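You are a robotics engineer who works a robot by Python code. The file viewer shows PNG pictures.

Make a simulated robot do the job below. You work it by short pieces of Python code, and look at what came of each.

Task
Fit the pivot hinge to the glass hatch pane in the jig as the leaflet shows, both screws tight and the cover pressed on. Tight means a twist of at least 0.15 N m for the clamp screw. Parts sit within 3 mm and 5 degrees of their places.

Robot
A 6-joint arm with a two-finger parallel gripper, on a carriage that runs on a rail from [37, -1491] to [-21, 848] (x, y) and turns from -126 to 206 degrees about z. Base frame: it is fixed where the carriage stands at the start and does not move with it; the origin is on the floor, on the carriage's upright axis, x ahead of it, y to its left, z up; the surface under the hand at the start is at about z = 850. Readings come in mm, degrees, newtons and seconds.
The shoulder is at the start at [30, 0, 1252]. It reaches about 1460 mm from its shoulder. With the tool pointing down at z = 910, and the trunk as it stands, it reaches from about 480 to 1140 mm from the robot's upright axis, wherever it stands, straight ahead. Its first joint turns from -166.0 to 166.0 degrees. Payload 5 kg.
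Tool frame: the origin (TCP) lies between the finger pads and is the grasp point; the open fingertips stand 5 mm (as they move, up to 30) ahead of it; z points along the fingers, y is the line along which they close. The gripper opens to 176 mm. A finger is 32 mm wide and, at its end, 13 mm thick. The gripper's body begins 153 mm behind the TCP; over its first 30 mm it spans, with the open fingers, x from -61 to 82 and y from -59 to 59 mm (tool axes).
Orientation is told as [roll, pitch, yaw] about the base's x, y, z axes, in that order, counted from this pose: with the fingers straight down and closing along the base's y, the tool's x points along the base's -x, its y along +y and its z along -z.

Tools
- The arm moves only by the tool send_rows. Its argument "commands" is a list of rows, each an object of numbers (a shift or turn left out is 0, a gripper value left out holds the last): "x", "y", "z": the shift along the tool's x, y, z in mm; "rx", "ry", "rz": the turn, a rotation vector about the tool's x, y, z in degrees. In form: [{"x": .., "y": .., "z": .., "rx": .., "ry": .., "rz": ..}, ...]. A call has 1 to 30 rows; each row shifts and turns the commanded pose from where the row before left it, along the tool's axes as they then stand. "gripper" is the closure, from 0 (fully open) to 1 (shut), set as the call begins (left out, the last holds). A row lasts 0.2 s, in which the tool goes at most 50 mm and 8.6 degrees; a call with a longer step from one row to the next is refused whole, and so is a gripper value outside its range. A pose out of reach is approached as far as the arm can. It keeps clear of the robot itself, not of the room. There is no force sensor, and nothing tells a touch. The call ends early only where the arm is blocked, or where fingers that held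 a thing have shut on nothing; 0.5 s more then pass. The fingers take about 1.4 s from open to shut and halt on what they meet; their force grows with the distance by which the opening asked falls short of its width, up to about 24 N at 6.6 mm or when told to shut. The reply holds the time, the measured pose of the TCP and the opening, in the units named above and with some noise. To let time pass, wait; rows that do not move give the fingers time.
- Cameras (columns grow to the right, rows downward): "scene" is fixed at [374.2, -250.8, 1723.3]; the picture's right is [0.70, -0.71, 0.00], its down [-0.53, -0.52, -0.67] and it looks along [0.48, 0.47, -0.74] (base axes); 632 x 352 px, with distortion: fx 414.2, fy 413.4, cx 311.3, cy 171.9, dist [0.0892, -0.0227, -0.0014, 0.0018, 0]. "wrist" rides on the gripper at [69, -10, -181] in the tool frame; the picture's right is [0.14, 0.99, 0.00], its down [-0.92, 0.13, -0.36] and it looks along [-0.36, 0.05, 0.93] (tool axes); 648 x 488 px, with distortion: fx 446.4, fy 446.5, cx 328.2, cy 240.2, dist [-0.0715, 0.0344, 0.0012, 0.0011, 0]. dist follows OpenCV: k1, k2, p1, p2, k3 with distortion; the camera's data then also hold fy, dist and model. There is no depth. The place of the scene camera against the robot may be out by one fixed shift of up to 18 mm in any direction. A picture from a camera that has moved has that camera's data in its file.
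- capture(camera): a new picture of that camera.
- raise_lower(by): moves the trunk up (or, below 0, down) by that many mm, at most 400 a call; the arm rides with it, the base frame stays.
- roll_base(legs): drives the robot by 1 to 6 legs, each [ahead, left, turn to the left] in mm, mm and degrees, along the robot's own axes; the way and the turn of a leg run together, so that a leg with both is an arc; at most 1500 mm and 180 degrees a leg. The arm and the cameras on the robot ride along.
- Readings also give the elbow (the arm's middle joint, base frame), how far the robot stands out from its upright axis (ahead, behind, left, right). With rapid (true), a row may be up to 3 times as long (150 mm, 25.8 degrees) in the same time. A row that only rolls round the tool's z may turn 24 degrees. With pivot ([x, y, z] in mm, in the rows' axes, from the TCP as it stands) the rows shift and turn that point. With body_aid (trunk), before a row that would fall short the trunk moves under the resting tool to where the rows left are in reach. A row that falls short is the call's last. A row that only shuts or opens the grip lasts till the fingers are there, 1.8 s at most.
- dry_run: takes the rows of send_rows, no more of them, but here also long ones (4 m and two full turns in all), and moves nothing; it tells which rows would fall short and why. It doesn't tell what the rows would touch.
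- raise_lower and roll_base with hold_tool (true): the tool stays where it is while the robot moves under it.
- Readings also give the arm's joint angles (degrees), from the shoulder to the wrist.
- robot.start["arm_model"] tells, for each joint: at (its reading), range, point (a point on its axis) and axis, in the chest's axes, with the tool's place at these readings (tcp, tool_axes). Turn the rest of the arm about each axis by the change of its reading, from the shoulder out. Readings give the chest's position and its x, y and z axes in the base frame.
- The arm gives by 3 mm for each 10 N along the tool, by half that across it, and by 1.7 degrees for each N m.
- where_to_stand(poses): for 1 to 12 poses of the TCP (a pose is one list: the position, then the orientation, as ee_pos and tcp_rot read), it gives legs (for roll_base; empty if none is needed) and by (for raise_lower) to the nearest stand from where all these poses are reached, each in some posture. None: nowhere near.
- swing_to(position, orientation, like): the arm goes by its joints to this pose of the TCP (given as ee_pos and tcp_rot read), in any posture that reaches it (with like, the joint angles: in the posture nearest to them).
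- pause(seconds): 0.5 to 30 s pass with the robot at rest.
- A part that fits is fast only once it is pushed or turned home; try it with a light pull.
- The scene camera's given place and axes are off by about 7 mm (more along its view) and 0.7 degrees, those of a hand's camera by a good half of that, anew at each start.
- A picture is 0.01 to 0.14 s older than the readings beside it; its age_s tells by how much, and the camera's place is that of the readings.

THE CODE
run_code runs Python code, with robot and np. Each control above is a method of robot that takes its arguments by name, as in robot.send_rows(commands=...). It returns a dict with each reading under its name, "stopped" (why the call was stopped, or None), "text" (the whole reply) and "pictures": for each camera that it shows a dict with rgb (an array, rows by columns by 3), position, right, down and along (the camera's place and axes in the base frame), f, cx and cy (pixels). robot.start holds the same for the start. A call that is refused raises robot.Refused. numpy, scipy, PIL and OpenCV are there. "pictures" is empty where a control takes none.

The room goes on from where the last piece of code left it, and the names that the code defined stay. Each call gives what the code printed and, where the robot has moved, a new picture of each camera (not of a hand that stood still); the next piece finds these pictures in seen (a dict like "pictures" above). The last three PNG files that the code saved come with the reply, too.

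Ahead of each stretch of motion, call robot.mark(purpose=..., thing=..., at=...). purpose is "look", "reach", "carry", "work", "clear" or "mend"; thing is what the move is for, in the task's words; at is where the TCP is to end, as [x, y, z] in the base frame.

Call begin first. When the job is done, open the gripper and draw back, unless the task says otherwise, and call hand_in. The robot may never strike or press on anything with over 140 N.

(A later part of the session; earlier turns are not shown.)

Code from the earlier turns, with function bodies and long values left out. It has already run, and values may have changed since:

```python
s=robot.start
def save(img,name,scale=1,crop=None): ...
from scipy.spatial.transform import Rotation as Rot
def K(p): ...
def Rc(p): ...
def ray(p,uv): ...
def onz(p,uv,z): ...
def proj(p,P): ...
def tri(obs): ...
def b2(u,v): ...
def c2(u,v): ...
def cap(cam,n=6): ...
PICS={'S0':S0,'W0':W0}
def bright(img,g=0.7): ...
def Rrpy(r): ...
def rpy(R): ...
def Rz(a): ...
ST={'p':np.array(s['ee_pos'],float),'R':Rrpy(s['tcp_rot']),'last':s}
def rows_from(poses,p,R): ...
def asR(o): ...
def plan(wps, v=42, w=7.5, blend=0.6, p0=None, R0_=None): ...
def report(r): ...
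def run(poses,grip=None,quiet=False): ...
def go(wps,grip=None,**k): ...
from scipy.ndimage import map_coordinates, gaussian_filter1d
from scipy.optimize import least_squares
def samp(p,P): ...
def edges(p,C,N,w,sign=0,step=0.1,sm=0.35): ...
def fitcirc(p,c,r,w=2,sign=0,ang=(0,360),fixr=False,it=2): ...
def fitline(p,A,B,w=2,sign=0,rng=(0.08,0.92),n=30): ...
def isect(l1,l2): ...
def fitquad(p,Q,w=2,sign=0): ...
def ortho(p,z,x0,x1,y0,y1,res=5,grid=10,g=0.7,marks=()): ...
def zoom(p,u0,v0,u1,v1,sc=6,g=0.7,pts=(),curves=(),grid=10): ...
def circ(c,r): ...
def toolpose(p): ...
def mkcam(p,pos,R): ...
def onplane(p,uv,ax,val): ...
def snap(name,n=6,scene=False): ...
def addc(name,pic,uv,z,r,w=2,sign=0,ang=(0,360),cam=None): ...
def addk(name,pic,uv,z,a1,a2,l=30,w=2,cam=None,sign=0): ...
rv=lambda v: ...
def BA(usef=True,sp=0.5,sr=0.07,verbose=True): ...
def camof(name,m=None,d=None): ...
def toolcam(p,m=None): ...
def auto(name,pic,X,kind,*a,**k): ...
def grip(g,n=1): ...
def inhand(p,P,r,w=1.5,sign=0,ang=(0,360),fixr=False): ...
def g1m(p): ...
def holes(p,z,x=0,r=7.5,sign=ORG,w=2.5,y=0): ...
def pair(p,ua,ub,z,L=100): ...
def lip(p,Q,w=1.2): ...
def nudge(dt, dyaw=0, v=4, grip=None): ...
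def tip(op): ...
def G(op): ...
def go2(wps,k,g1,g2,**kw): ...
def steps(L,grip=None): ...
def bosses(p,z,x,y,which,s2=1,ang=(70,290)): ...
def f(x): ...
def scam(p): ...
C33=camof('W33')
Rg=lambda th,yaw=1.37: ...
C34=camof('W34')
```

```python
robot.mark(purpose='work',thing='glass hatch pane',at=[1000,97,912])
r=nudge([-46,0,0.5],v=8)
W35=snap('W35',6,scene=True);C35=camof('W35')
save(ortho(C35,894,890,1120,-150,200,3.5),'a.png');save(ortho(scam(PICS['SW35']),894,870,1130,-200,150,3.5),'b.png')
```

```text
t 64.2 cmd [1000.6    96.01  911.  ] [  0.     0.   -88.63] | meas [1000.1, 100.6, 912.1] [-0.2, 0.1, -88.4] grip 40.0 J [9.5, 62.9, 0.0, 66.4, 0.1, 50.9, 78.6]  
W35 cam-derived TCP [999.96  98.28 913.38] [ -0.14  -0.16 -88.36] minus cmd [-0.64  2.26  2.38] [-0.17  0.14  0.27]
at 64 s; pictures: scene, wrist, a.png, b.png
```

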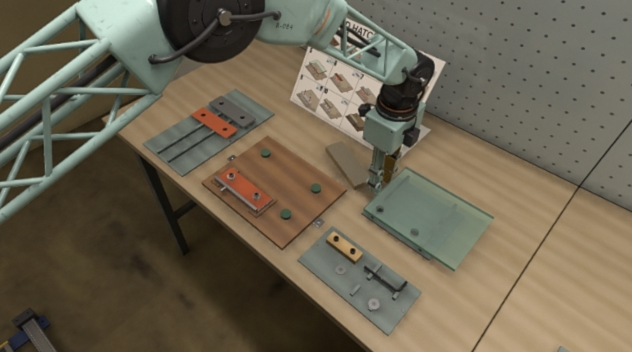

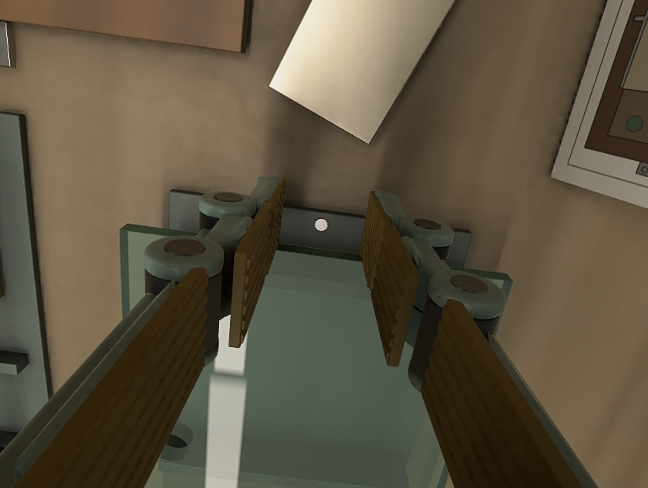

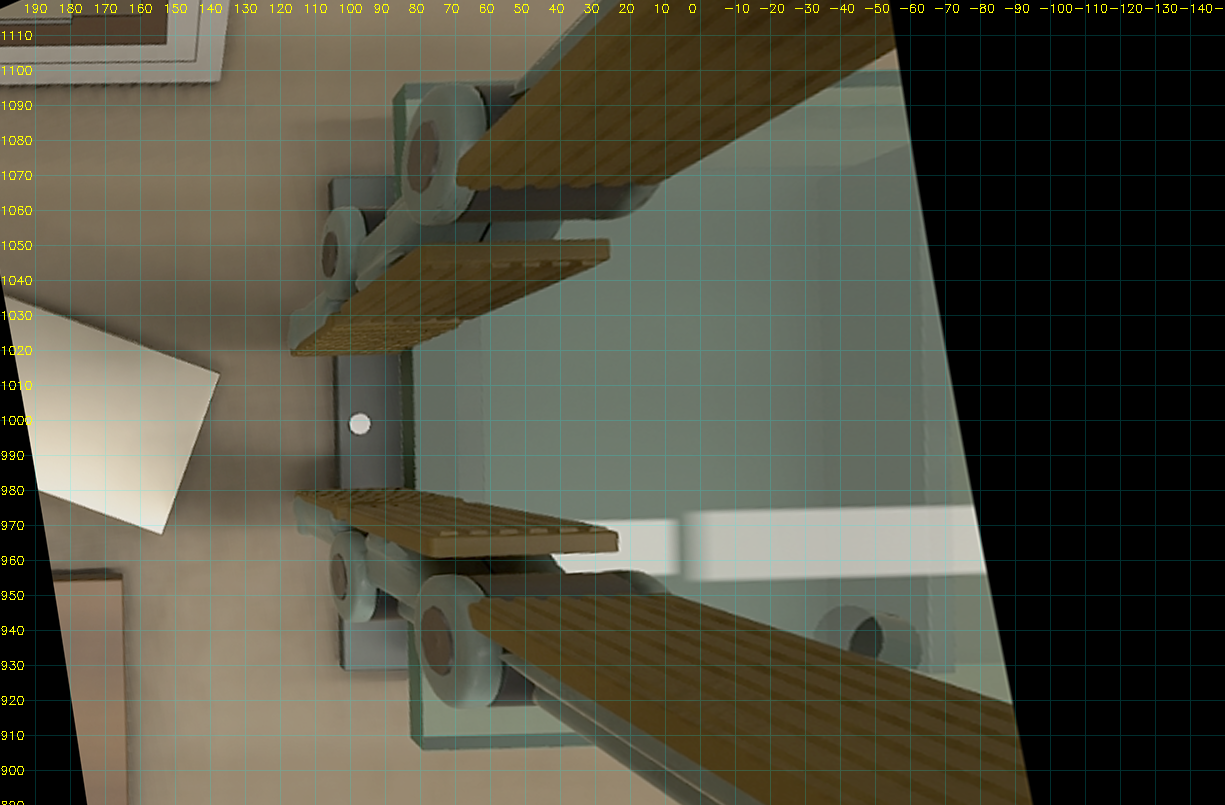

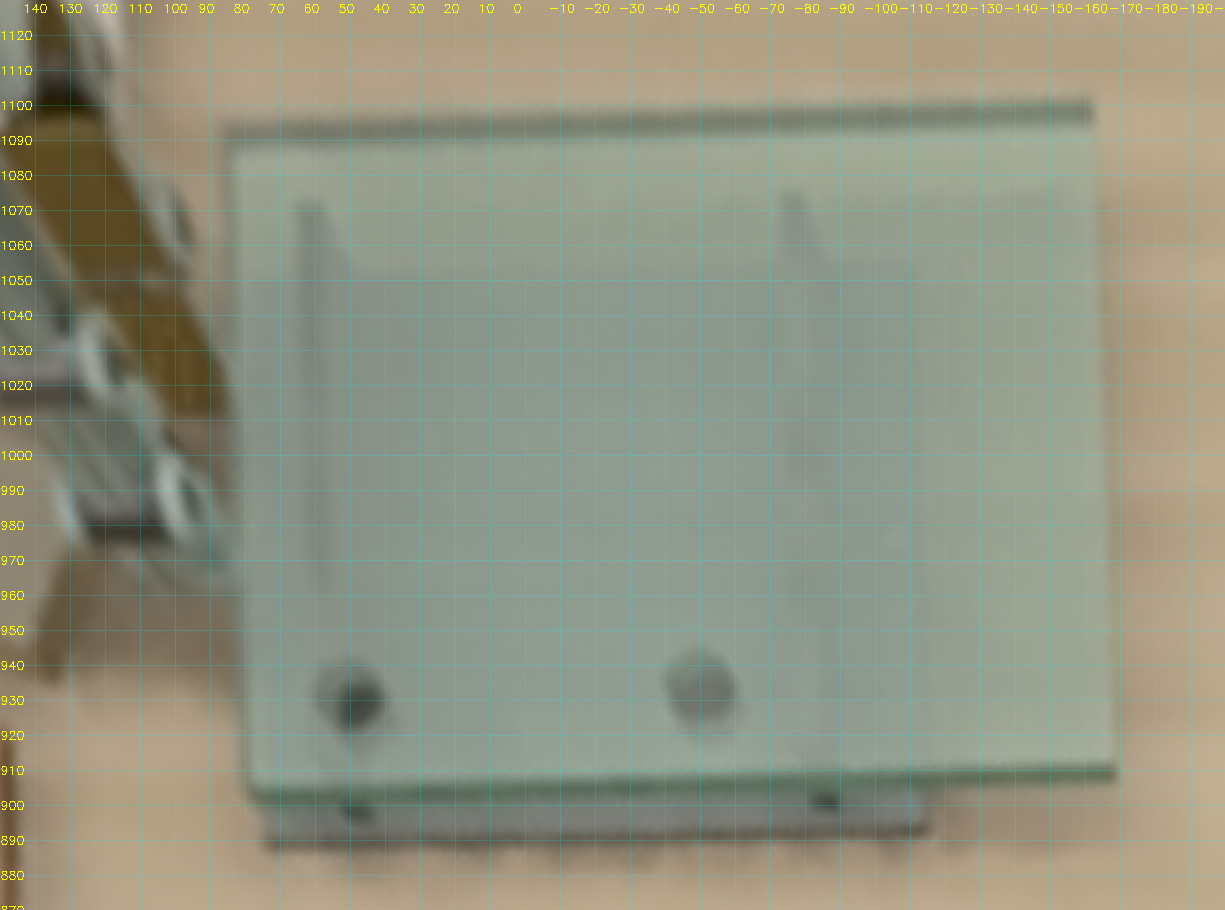

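```python
AM=s['arm_model']
def FK(q,base,trunk=0):
    pts=np.array(AM['point']+[AM['tcp']],float);ax=np.array(AM['axis'],float);R=np.array(AM['tool_axes']).T
    for i in range(7):
        if i==2: continue
        M=rv(ax[i]*(q[i]-AM['at'][i]));pts[i+1:]=(pts[i+1:]-pts[i])@M.T+pts[i];ax[i+1:]=ax[i+1:]@M.T;R=M@R
    return pts+[base[0],base[1],1252+trunk],R
def IK(p,R,base,q0,trunk=0):
    def f(x):
        P,Q=FK(np.insert(x,2,0),base,trunk);return np.r_[P[-1]-p,5*Rot.from_matrix(Q@R.T).as_rotvec(degrees=True)]
    o=least_squares(f,np.delete(q0,2));return np.insert(o.x,2,0),np.abs(o.fun).max()
def bxy(y): return (-0.0248*y,y)
q0=np.array(ST['last']['joint angles'])
print(FK(q0,(-6.5,264.5))[0][-1])
for by in (-150,-250,-320,-400):
    for p,th in (([1008,-212,935],4),([1006,-117,930],3),([1005,-110,1000],14)):
        q,e=IK(np.array(p,float),Rg(th,1.5),bxy(by),[10,80,0,40,90,90,0]);print(by,th,q,round(e,1),FK(q,bxy(by))[0][[3,5]].ravel())
ims=[]
for n,box in (('W35',(340,50,440,200)),('W32',(325,40,425,190))):
    c=camof(n);T=lambda P:c['tcp']+np.array(P,float)@c['Rt'].T
    cur=[T([[82,59,z],[82,-59,z],[-61,-59,z],[-61,59,z],[82,59,z]]) for z in (-153,)]+[T(circ([0,0,-263],60)),T([[0,0,30],[0,0,-333]])]
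    ims.append(zoom(scam(PICS['S'+n]),*box,7,pts=[c['position']],curves=cur))
save(np.hstack(ims),'a.png')
```

```text
[1000.07  101.58  911.75]
-150 4 [ 21.85  91.31   0.    33.82  72.73 106.46 -38.47] 0.0 [ 635.55 -391.3  1192.14 1016.66 -544.07  958.3 ]
-150 3 [ 16.98  87.5    0.    45.51  74.97 101.29 -44.99] 0.0 [ 656.3  -340.06 1235.39 1014.67 -449.43  947.5 ]
-150 14 [ 16.12  76.15   0.    56.14  67.84  93.13 -45.08] 0.0 [ 650.01 -328.03 1363.8  1013.42 -432.98 1080.63]
-250 4 [ 16.7   86.3    0.    47.15  74.37 100.27 -45.5 ] 0.0 [ 659.89 -437.09 1249.06 1016.66 -544.07  958.3 ]
-250 3 [ 11.53  84.67   0.    53.44  78.23  96.4  -49.11] 0.0 [ 674.05 -380.02 1267.55 1014.67 -449.43  947.5 ]
-250 14 [ 10.61  73.86   0.    62.41  71.66  88.05 -47.45] 0.0 [ 661.83 -367.17 1389.36 1013.42 -432.98 1080.63]
-320 4 [ 12.9   84.26   0.    52.83  76.65  96.77 -48.4 ] 0.0 [ 672.36 -465.27 1272.18 1016.66 -544.07  958.3 ]
-320 3 [  7.55  83.49   0.    56.87  81.09  93.44 -50.87] 0.0 [ 682.81 -405.47 1280.98 1014.67 -449.43  947.5 ]
-320 14 [  6.61  72.87   0.    65.17  74.65  84.93 -48.36] 0.0 [ 667.77 -392.97 1400.3  1013.42 -432.98 1080.63]
-400 4 [  8.4   82.75   0.    57.18  79.83  93.27 -50.57] 0.0 [ 683.05 -494.88 1289.29 1016.66 -544.07  958.3 ]
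-400 3 [  2.91  82.73   0.    59.13  84.67  90.36 -51.99] 0.0 [ 689.15 -432.94 1289.61 1014.67 -449.43  947.5 ]
-400 14 [  1.95  72.26   0.    66.91  78.19  81.67 -48.73] 0.0 [ 671.98 -421.43 1407.06 1013.42 -432.98 1080.63]
at 64 s; pictures: a.png
```

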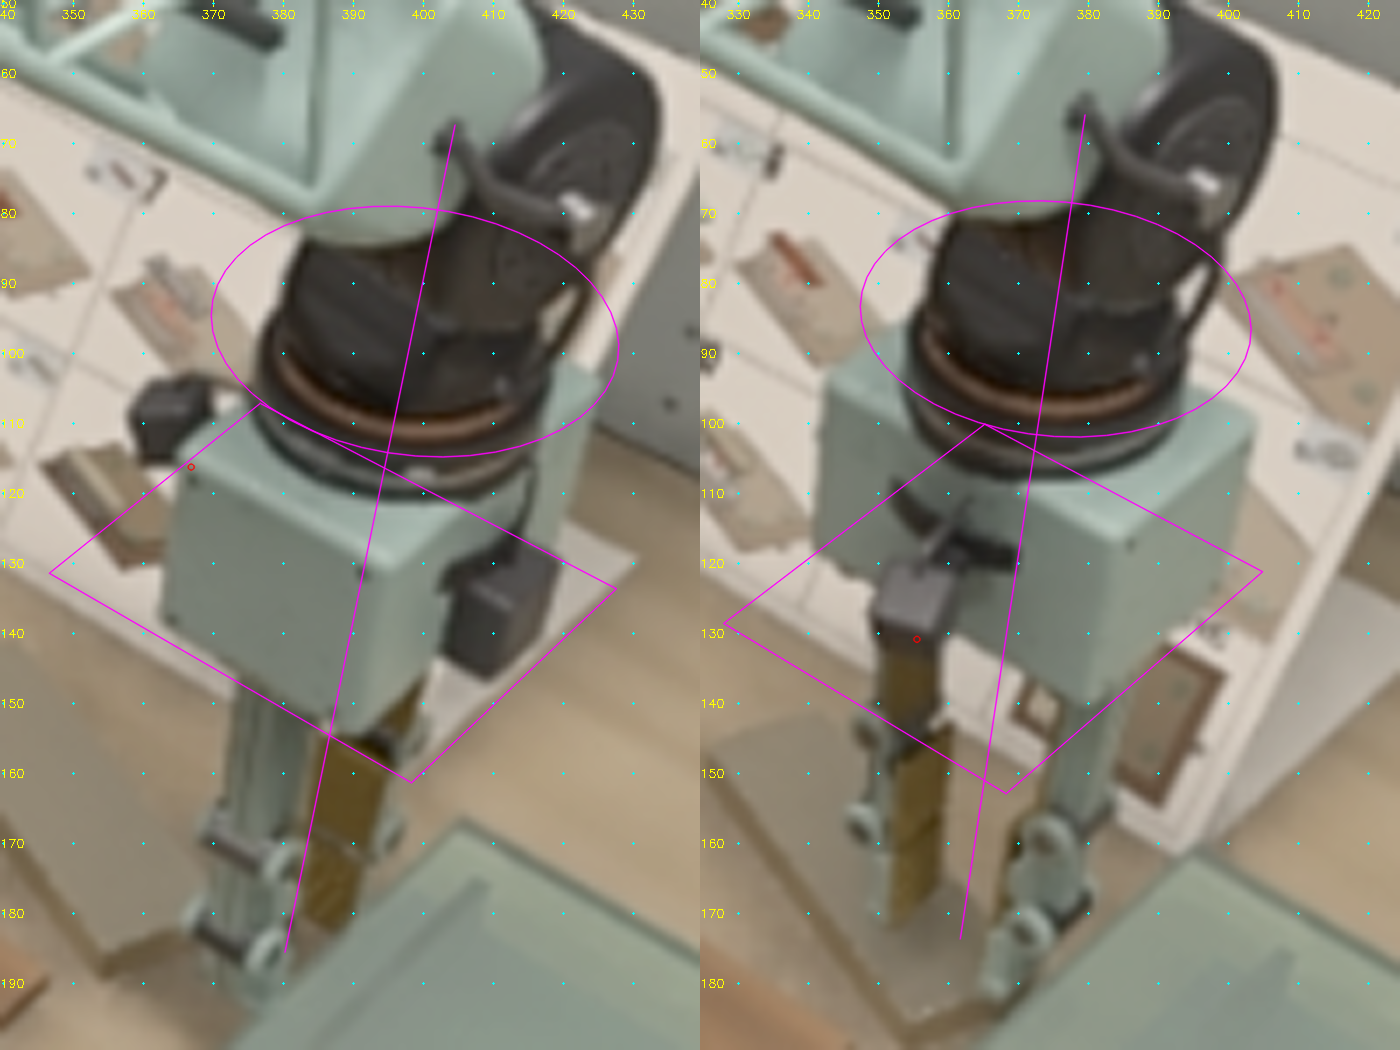

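```python
robot.mark(purpose='reach',thing='glass hatch pane',at=[1006,-117,930])
p=ST['p']
go([([p[0],p[1]+6,918],None,10),([p[0]-2,p[1]+6,985],None)],grip=G(100))
W36=snap('W36',6)
def roll(leg):
    a=ST['last'];r=robot.roll_base(legs=[leg]);print(r['text'])
    p=cap('wrist',1);m,R=toolpose(p);pos=(m+np.array(r['ee_pos']))/2
    pred=ST['p']+np.array(r['chest position'])-np.array(a['chest position'])
    dyaw=np.degrees(np.array(r['chest axes'])[1][0]-np.array(a['chest axes'])[1][0])
    print('pred',pred,'meas',pos,'dyaw',dyaw,'rot meas-cmd',Rot.from_matrix(R@ST['R'].T).as_rotvec(degrees=True))
    ST['p']=np.r_[((pred+pos)/2)[:2],ST['p'][2]];ST['R']=Rz(-dyaw)@ST['R'];ST['last']=r
    return r
r=roll([11.5,-465,0])
W37=snap('W37',6)
save(bright(W36['rgb']),'a.png',2)
```

```text
t 65.4 cmd [998.6  102.01 985.  ] [  0.     0.   -88.63] | meas [996.6, 104.9, 986.9] [0.1, 0.1, -88.3] grip 99.8 J [9.3, 58.2, 0.0, 67.2, 0.2, 54.5, 78.7]  
W36 cam-derived TCP [996.62 103.46 986.9 ] [  0.16   0.1  -88.32] minus cmd [-1.98  1.44  1.9 ] [ 0.11 -0.15  0.31]
clock: 68.5
ee_pos: [1008.5, -351.0, 987.6]
tcp_rot: [-0.1, 0.1, -88.2]
grip_width: 99.8
joint angles: [9.2, 58.3, 0.0, 67.1, 0.0, 54.6, 78.9]
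elbow: [605.5, -285.2, 1554.4]
trunk travel left (down, up): [-219.0, 131.0]
robot x, y, heading: [5.4, -192.7, 0.3]
stands out: [1084.0, 247.0, 1277.0, 1528.0]
chest position: [3.7, -196.4, 1253.0]
chest axes: [[1.0, 0.0014, 0.0001], [-0.0014, 1.0, 0.0], [-0.0001, 0.0, 1.0]]
pred [1008.5  -358.59  985.6 ] meas [1008.21 -351.96  987.46] dyaw -0.25210142985756223 rot meas-cmd [-0.09 -0.02  0.58]
W37 cam-derived TCP [1007.93 -352.92  987.32] [  0.02  -0.09 -88.05] minus cmd [-0.43  2.35  2.32] [-0.09 -0.02  0.32]
at 68 s; pictures: scene, wrist, a.png
```

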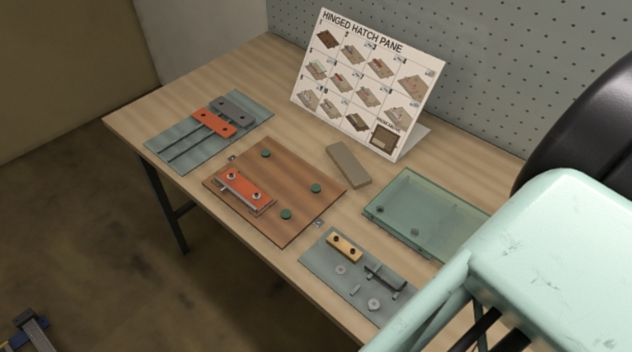

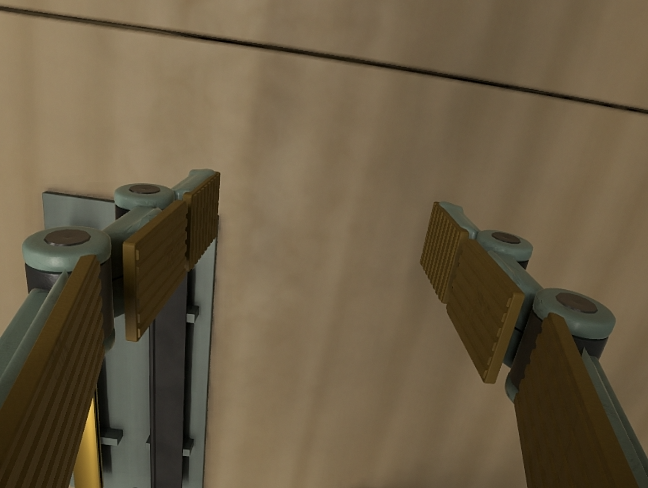

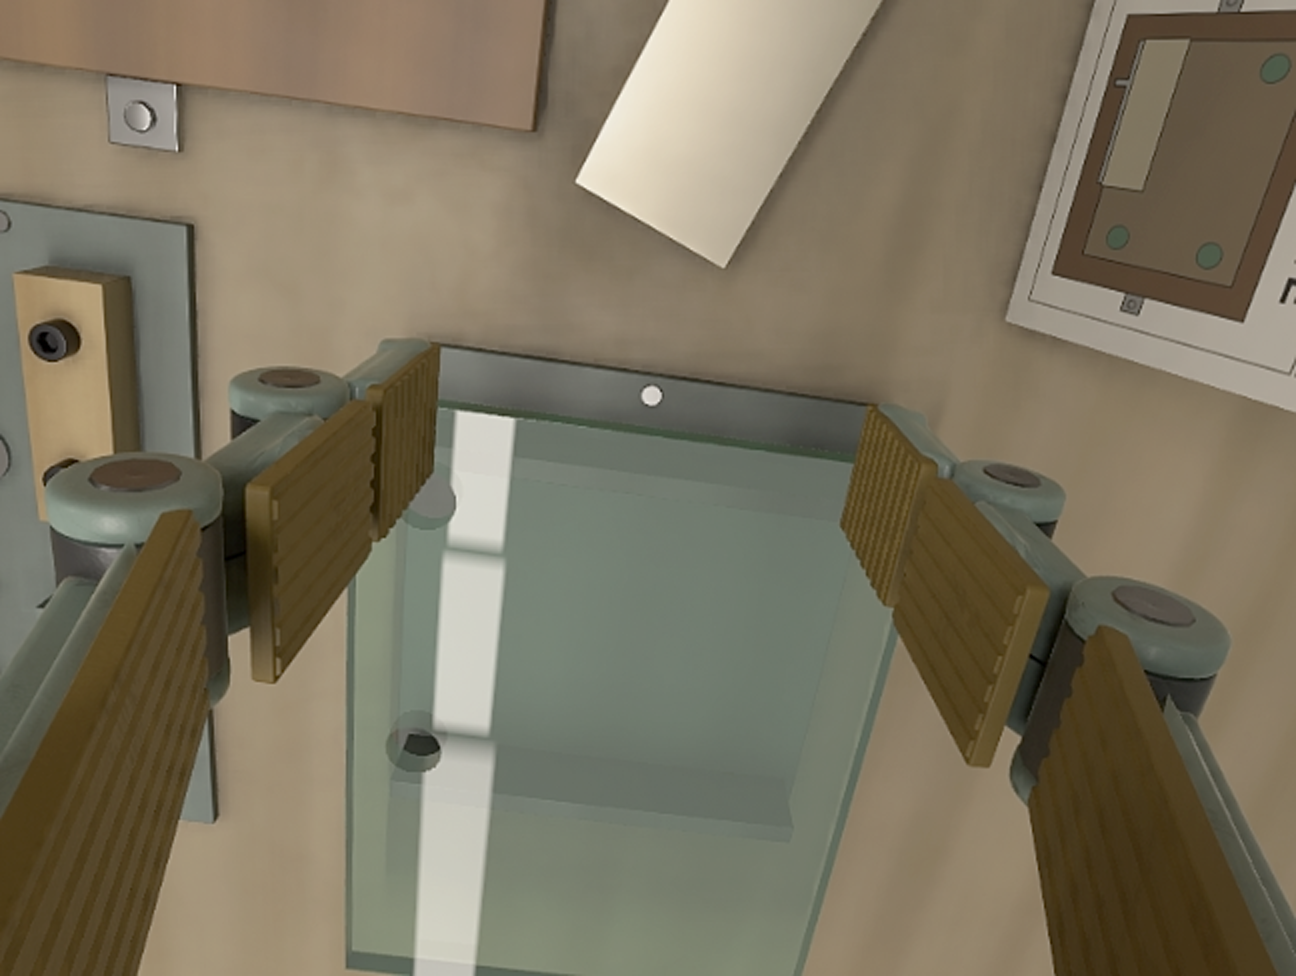

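```python
ST['p']=ST['p']+[-0.5,2.3,1.2];ST['R']=Rz(0.2)@ST['R'];OFF=np.zeros(3)
P=plan([([1008,-225,975],Rg(14,1.5)),([1008,-208,938],Rg(3,1.5),22)],w=8.2)
q=np.array(ST['last']['joint angles']);low=[]
for p_,R_ in P:
    q,e=IK(p_,R_,(4.5,-195),q)
    pts=np.array([[sx*17,sy*y,z] for sx in (-1,1) for sy in (-1,1) for y,z in ((63,28),(78,-18),(80,-68))]+[[x,y,-153] for x in (-61,82) for y in (-59,59)])@R_.T+p_
    low.append(round(pts[:,2].min()))
print(len(P),low,q)
print(robot.dry_run(commands=rows_from(P,ST['p'],ST['R']))['text'])
r=run(P)
W38=snap('W38',8,scene=True);C38=camof('W38')
def pane(c,R):  # c: centre of the bottom face
    B=np.array([[-95,-125,0],[95,-125,0],[95,125,0],[-95,125,0],[-95,-125,0]],float);T=lambda P:np.array(P)@R.T+c
    return [T(B),T(B+[0,0,10])]+[T(circ([-70,y,z],10.3)) for y in (94,-6) for z in (0,10)]
PC=np.array([1003.8,-42.8,884]);PR=Rz(1.5)
save(zoom(C38,0,0,648,488,2,curves=pane(PC,PR),grid=50),'a.png')
```

```text
17 [955, 949, 942, 936, 930, 925, 920, 916, 912, 909, 907, 906, 906, 905, 892, 870, 861] [ 19.38  88.75   0.    40.94  73.99 103.92 -42.21]
every row is in reach
t 72.3 cmd [1008. -208.  938.] [87.   0.   1.5] | meas [1010.1, -208.3, 938.7] [86.8, -0.1, 1.8] grip 99.8 J [19.3, 88.9, 0.0, 40.3, 73.9, 104.0, -41.9]  
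W38 cam-derived TCP [1010.5  -208.01  939.11] [86.8  -0.12  1.57] minus cmd [ 2.5  -0.01  1.11] [-0.2  -0.12  0.07]
at 72 s; pictures: scene, wrist, a.png
```

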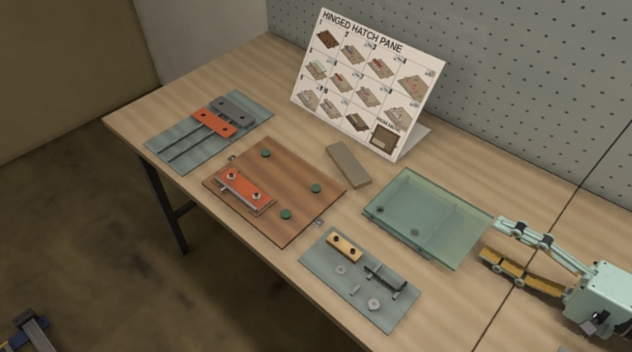

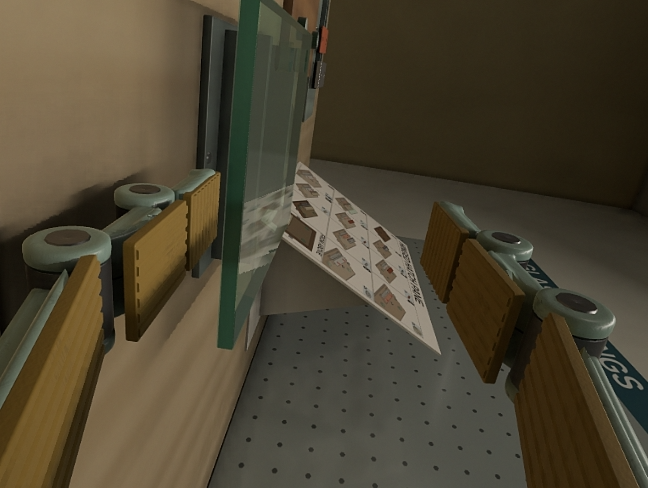

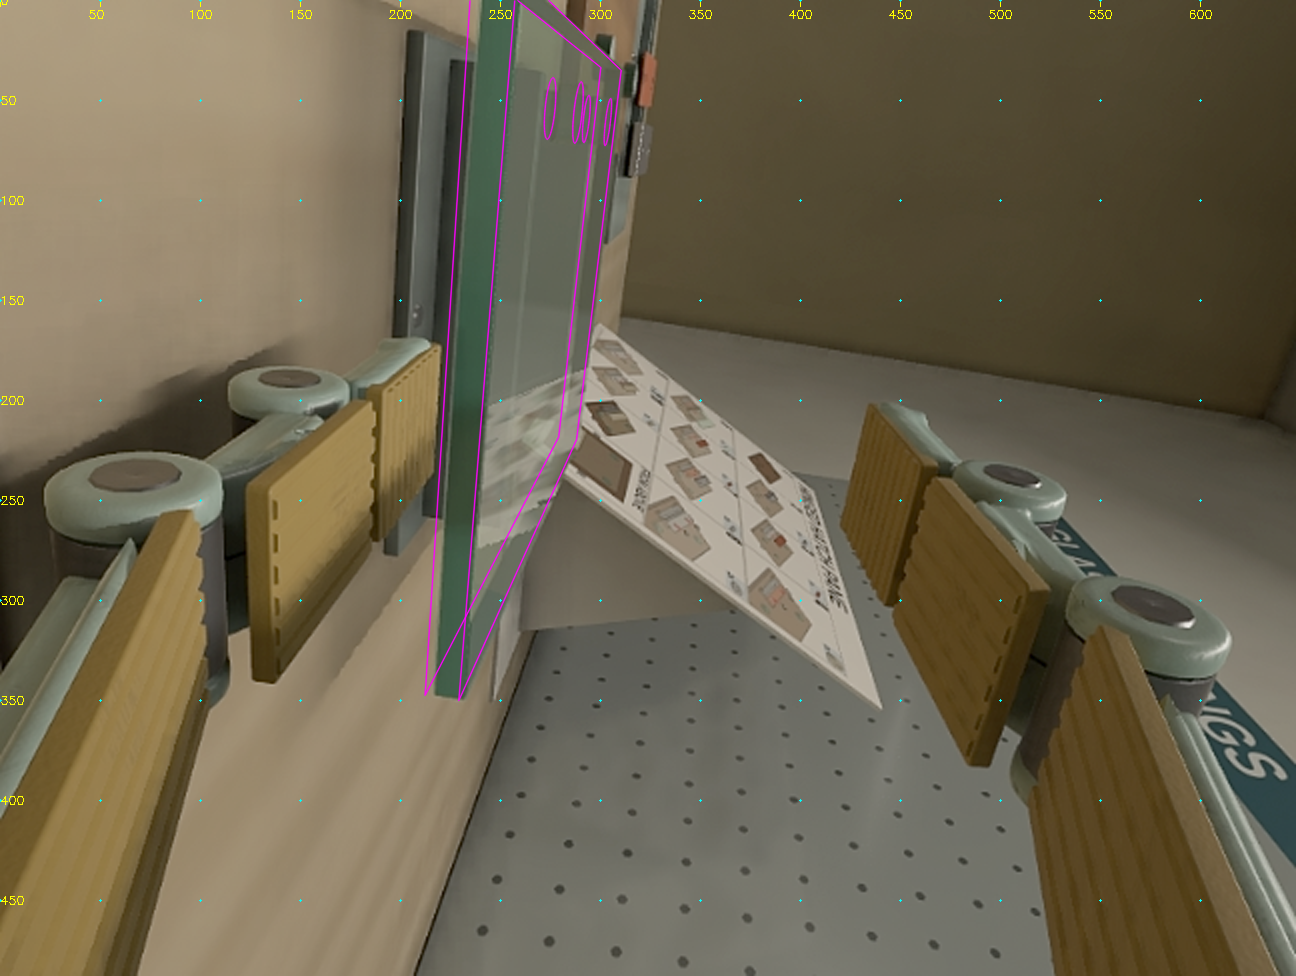

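```python
def imgline(p,A,B,w=3,sign=0,n=24,rng=(0.03,0.97)):
    # sub-pixel edge points in the picture near the 3D segment A-B
    u=np.concatenate([np.linspace(x,y,n) for x,y in np.reshape(rng,(-1,2))]);A=np.array(A,float);B=np.array(B,float)
    U=proj(p,A+(B-A)*u[:,None]);D=proj(p,A+(B-A)*(u[:,None]+1e-3))-U;D/=np.linalg.norm(D,axis=1)[:,None];N=np.c_[-D[:,1],D[:,0]]
    t=np.arange(-w-2,w+2.01,0.2);Q=U[:,None]+N[:,None]*t[None,:,None];im=p['rgb'].astype(float)
    I=np.stack([map_coordinates(im[...,c],[Q[...,1],Q[...,0]],order=1,cval=np.nan) for c in range(3)],-1)
    Gd=gaussian_filter1d(I,3,axis=1,order=1);g=np.linalg.norm(Gd,axis=2) if not np.ndim(sign) else np.abs(Gd@np.array(sign,float))
    ok=~np.isnan(g).any(1);g=np.nan_to_num(g)*(np.abs(t)<=w);i=g.argmax(1).clip(1,len(t)-2);k=np.arange(len(i))
    den=g[k,i-1]-2*g[k,i]+g[k,i+1];o=t[i]+0.2*np.where(den<0,0.5*(g[k,i-1]-g[k,i+1])/np.where(den<0,den,1),0)
    return (U+N*o[:,None])[ok]
def linres(p,A,B,U):
    o=np.array(p['position']);n=np.cross(np.array(A)-o,np.array(B)-o);n/=np.linalg.norm(n);return ray(p,U)@n*p['f']
tc=toolcam(W38)
save(np.hstack([zoom(W38,195,0,325,130,5),zoom(W38,185,235,315,365,5)]),'a.png');save(zoom(W38,190,170,320,300,6),'b.png')
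Pz=lambda uv:onplane(C38,uv,1,-166)
print(Pz([(218,348),(232.3,349.5),(240,0),(260,0)]))
```

```text
[[1101.5  -166.    887.69]
 [1100.96 -166.    896.11]
 [ 918.69 -166.    885.51]
 [ 917.55 -166.    894.58]]
at 72 s; pictures: a.png, b.png
```

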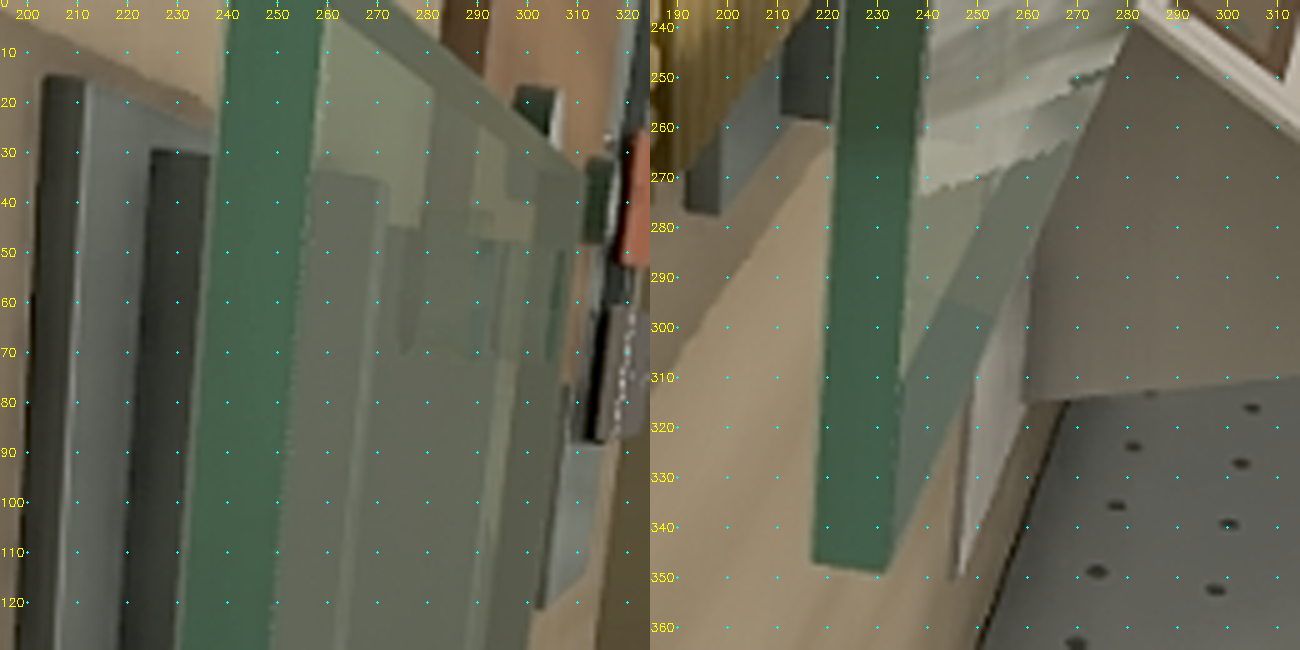

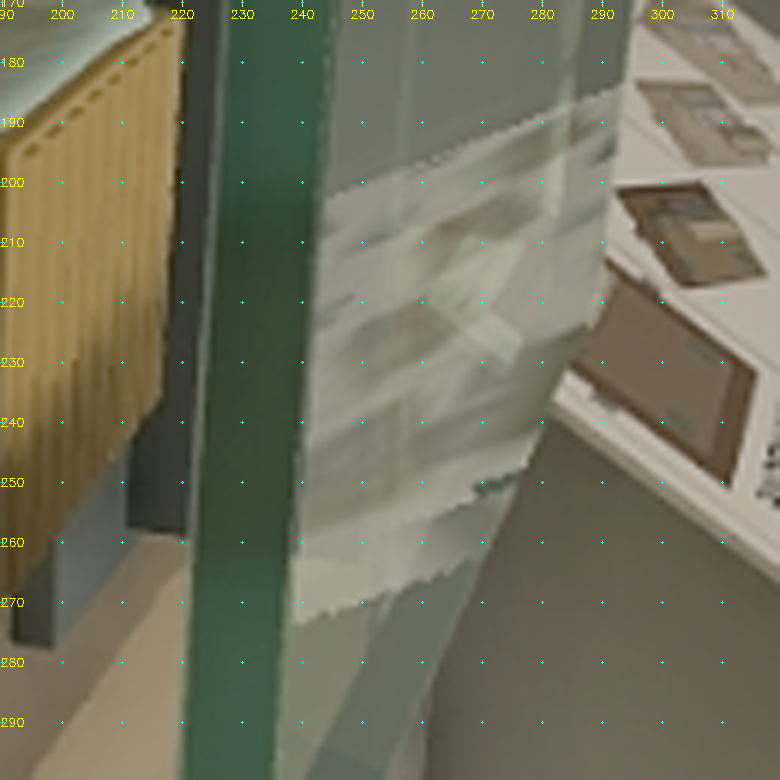

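```python
PT=9.0
def pane(c,R):
    B=np.array([[-95,-125,0],[95,-125,0],[95,125,0],[-95,125,0],[-95,-125,0]],float);T=lambda P:np.array(P)@R.T+c
    return [T(B),T(B+[0,0,PT])]+[T(circ([-70,y,z],10.3)) for y in (94,-6) for z in (0,PT)]
PC=np.array([1003.8,-42.8,885])
r=go([([1006,-203,931.5],None,8),([1003.8,-113.5,931.2],None,18)])
W39=snap('W39',8,scene=True);C39=camof('W39')
save(zoom(C39,0,0,648,488,2,curves=pane(PC,PR),grid=50),'a.png');save(zoom(PICS['SW39'],400,180,600,330,6),'b.png')
```

```text
t 74.2 cmd [1003.8 -113.5  931.2] [87.   0.   1.5] | meas [1004.3, -111.7, 932.5] [87.0, -0.1, 1.5] grip 99.4 J [14.3, 85.4, 0.0, 50.8, 76.4, 98.6, -47.8]  
W39 cam-derived TCP [1004.97 -112.54  933.1 ] [87.06 -0.24  1.46] minus cmd [1.17 0.96 1.9 ] [ 0.07 -0.24 -0.04]
at 74 s; pictures: scene, wrist, a.png, b.png
```

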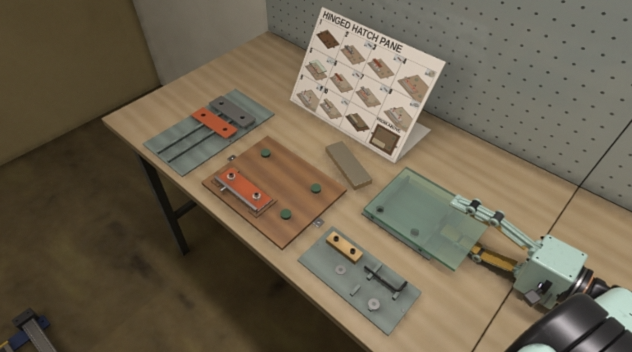

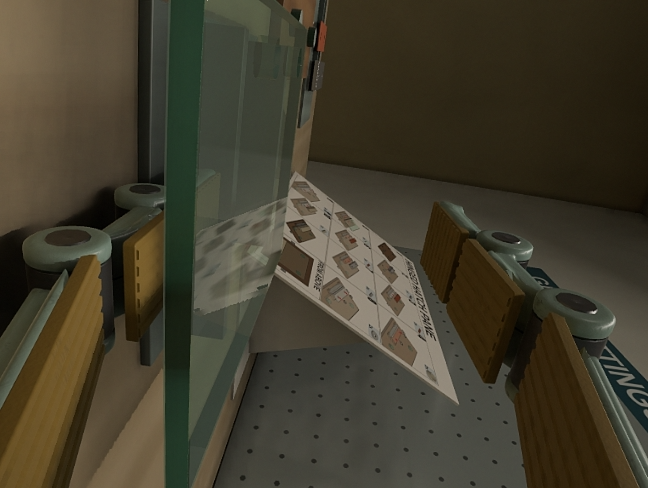

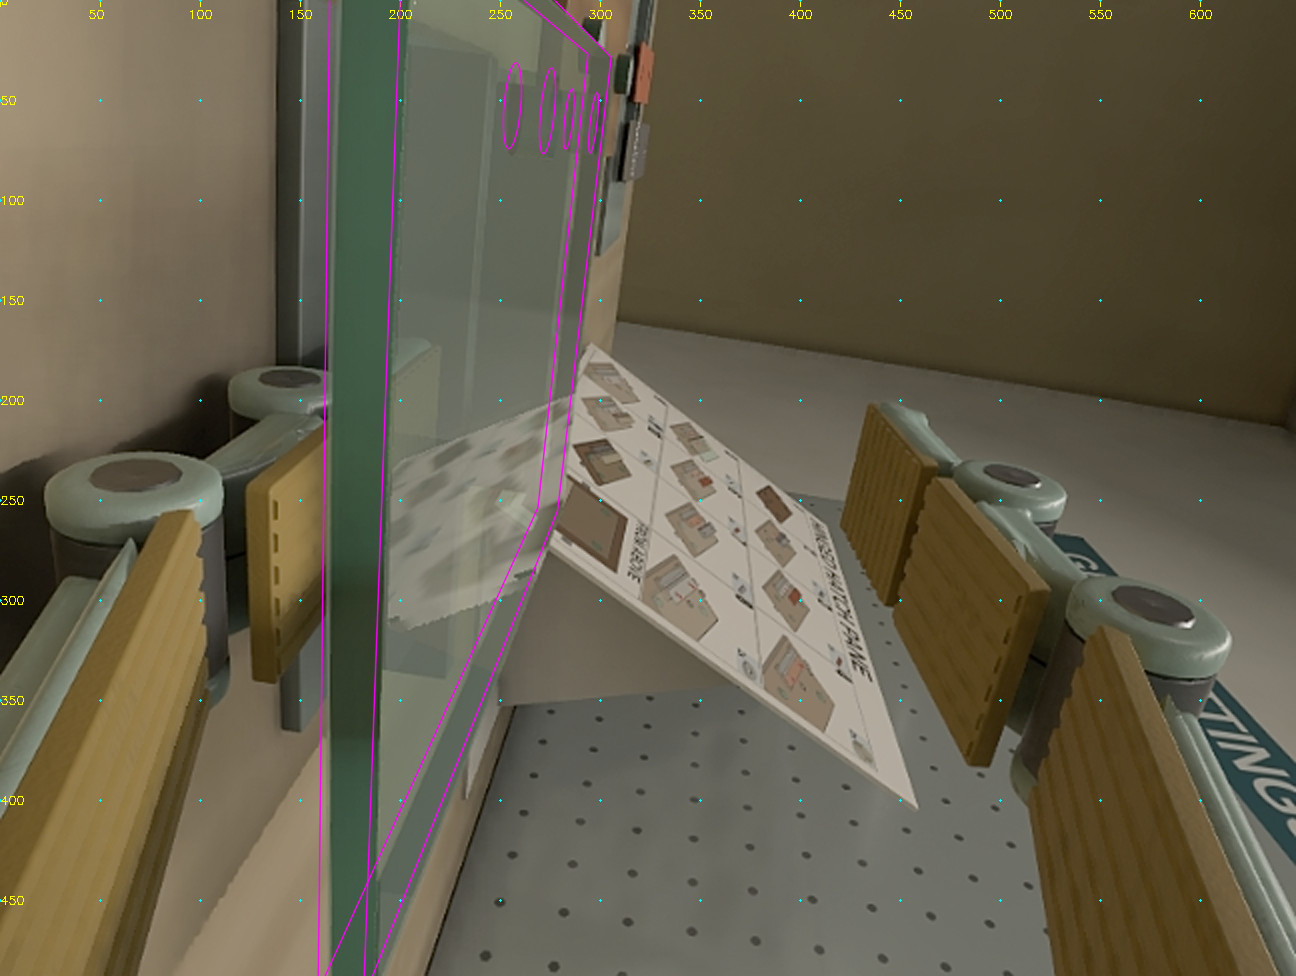

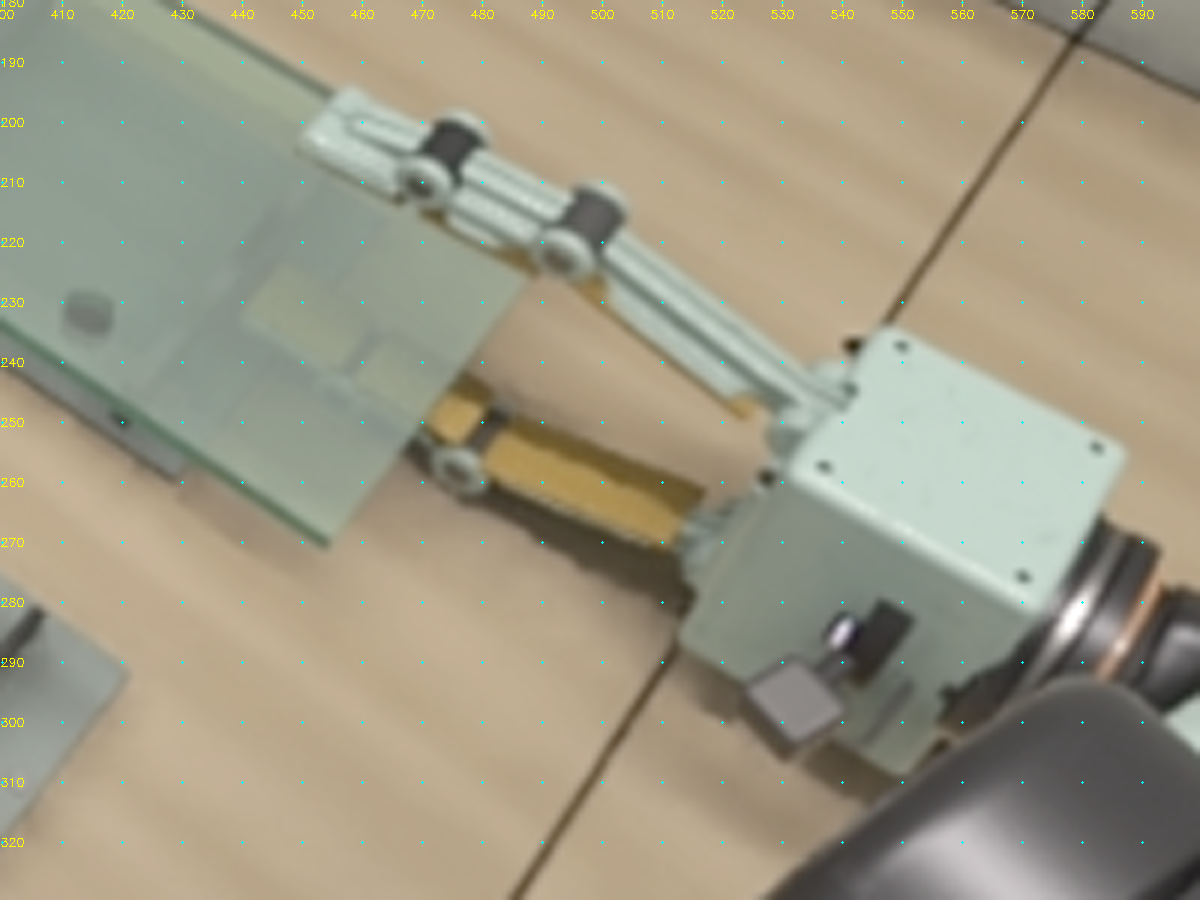

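```python
def about(pt,Rn,shift=(0,0,0),n=4):
    # turn about a tool point to the orientation Rn
    c=ST['p']+ST['R']@np.array(pt,float);w=Rot.from_matrix(Rn@ST['R'].T).as_rotvec();out=[]
    for i in range(1,n+1):
        u=i/n;u=0.5*u+0.5*(3*u*u-2*u**3);R=Rot.from_rotvec(w*u).as_matrix()@ST['R'];out.append((c+np.array(shift)*u-R@np.array(pt,float),R))
    return out
P=about([0,-50,27.7],Rg(15,1.5),(0.1,-4,0),4)
r=run(P+[P[-1]],grip=1.0)
W40=snap('W40',8,scene=True);C40=camof('W40')
save(zoom(C40,0,0,648,488,2,grid=50),'a.png');save(zoom(PICS['SW40'],350,140,620,310,5),'b.png')
```

```text
t 75.5 cmd [1003.61 -106.27  935.28] [75.   0.   1.5] | meas [1004.6, -104.8, 934.2] [75.0, 0.1, 1.7] grip 10.1 J [13.3, 79.3, 0.0, 56.7, 69.0, 89.2, -47.8]  
W40 cam-derived TCP [1006.31 -105.38  934.56] [75.02  0.01  1.6 ] minus cmd [ 2.7   0.9  -0.73] [0.02 0.01 0.1 ]
at 76 s; pictures: scene, wrist, a.png, b.png
```

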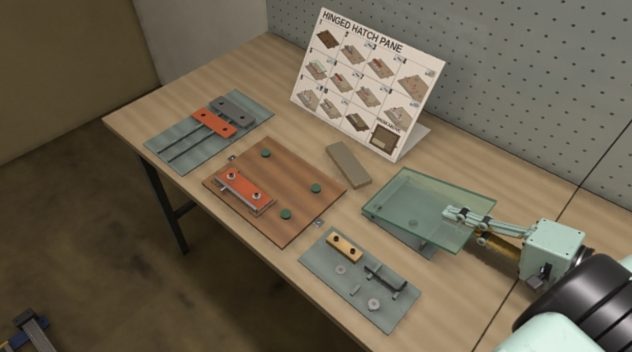

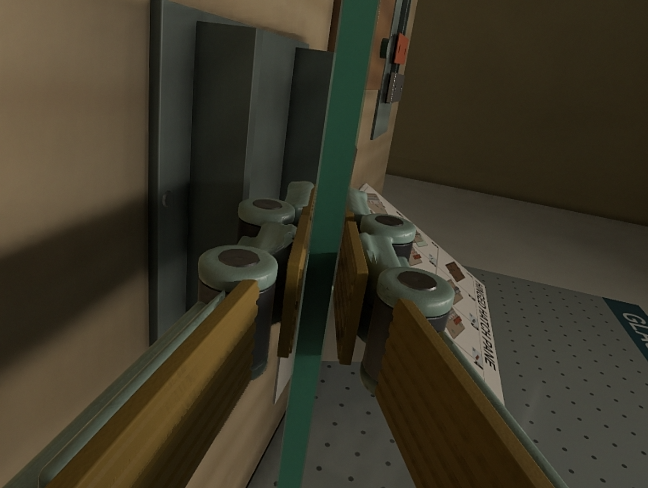

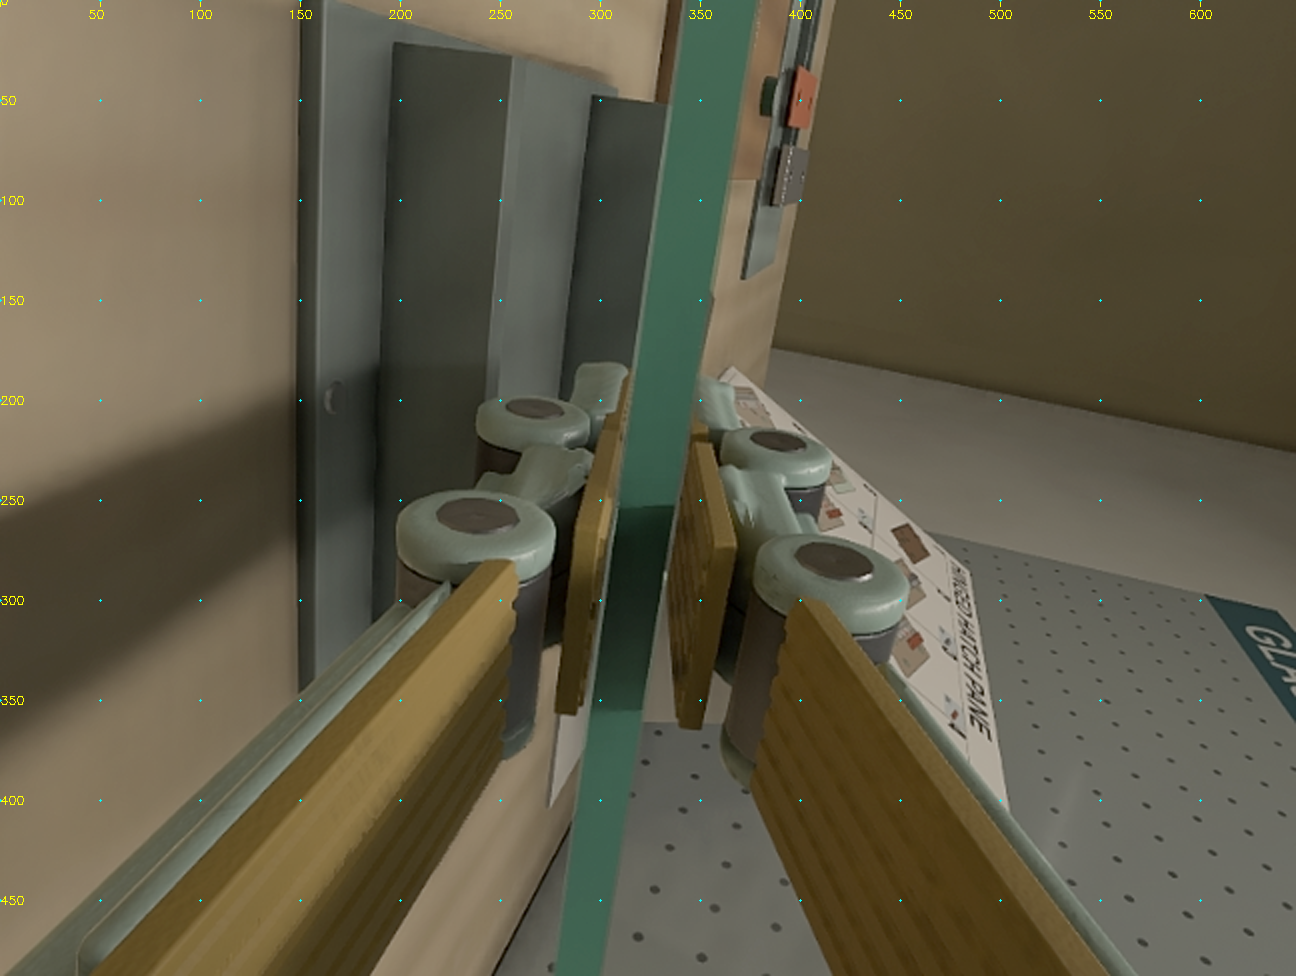

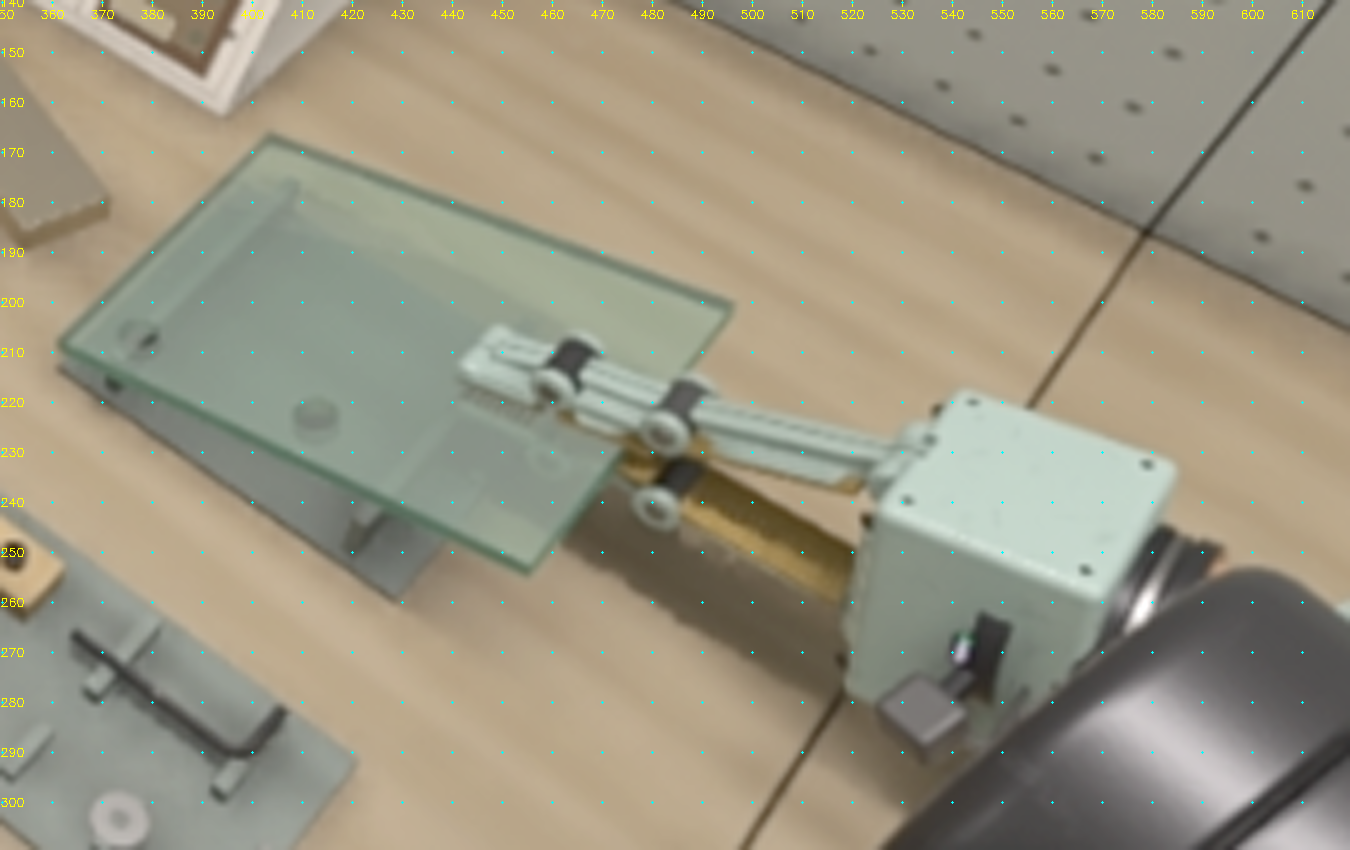

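```python
robot.mark(purpose='carry',thing='glass hatch pane',at=[826,255,925])
r=go([(ST['p']+[0,3,25],None,6)])
W41=snap('W41',8,scene=True);C41=camof('W41')
save(zoom(C41,0,0,648,488,2,grid=50),'a.png');save(zoom(PICS['SW41'],350,140,620,310,5),'b.png')
```

```text
t 77.4 cmd [1003.61 -103.27  960.28] [75.   0.   1.5] | meas [1002.8, -103.2, 963.2] [74.7, -0.2, 1.4] grip 10.1 J [13.3, 76.7, 0.0, 59.2, 69.0, 88.7, -47.9]  
W41 cam-derived TCP [1004.44 -103.99  961.4 ] [74.61 -0.24  1.3 ] minus cmd [ 0.84 -0.72  1.11] [-0.39 -0.25 -0.21]
at 77 s; pictures: scene, wrist, a.png, b.png
```

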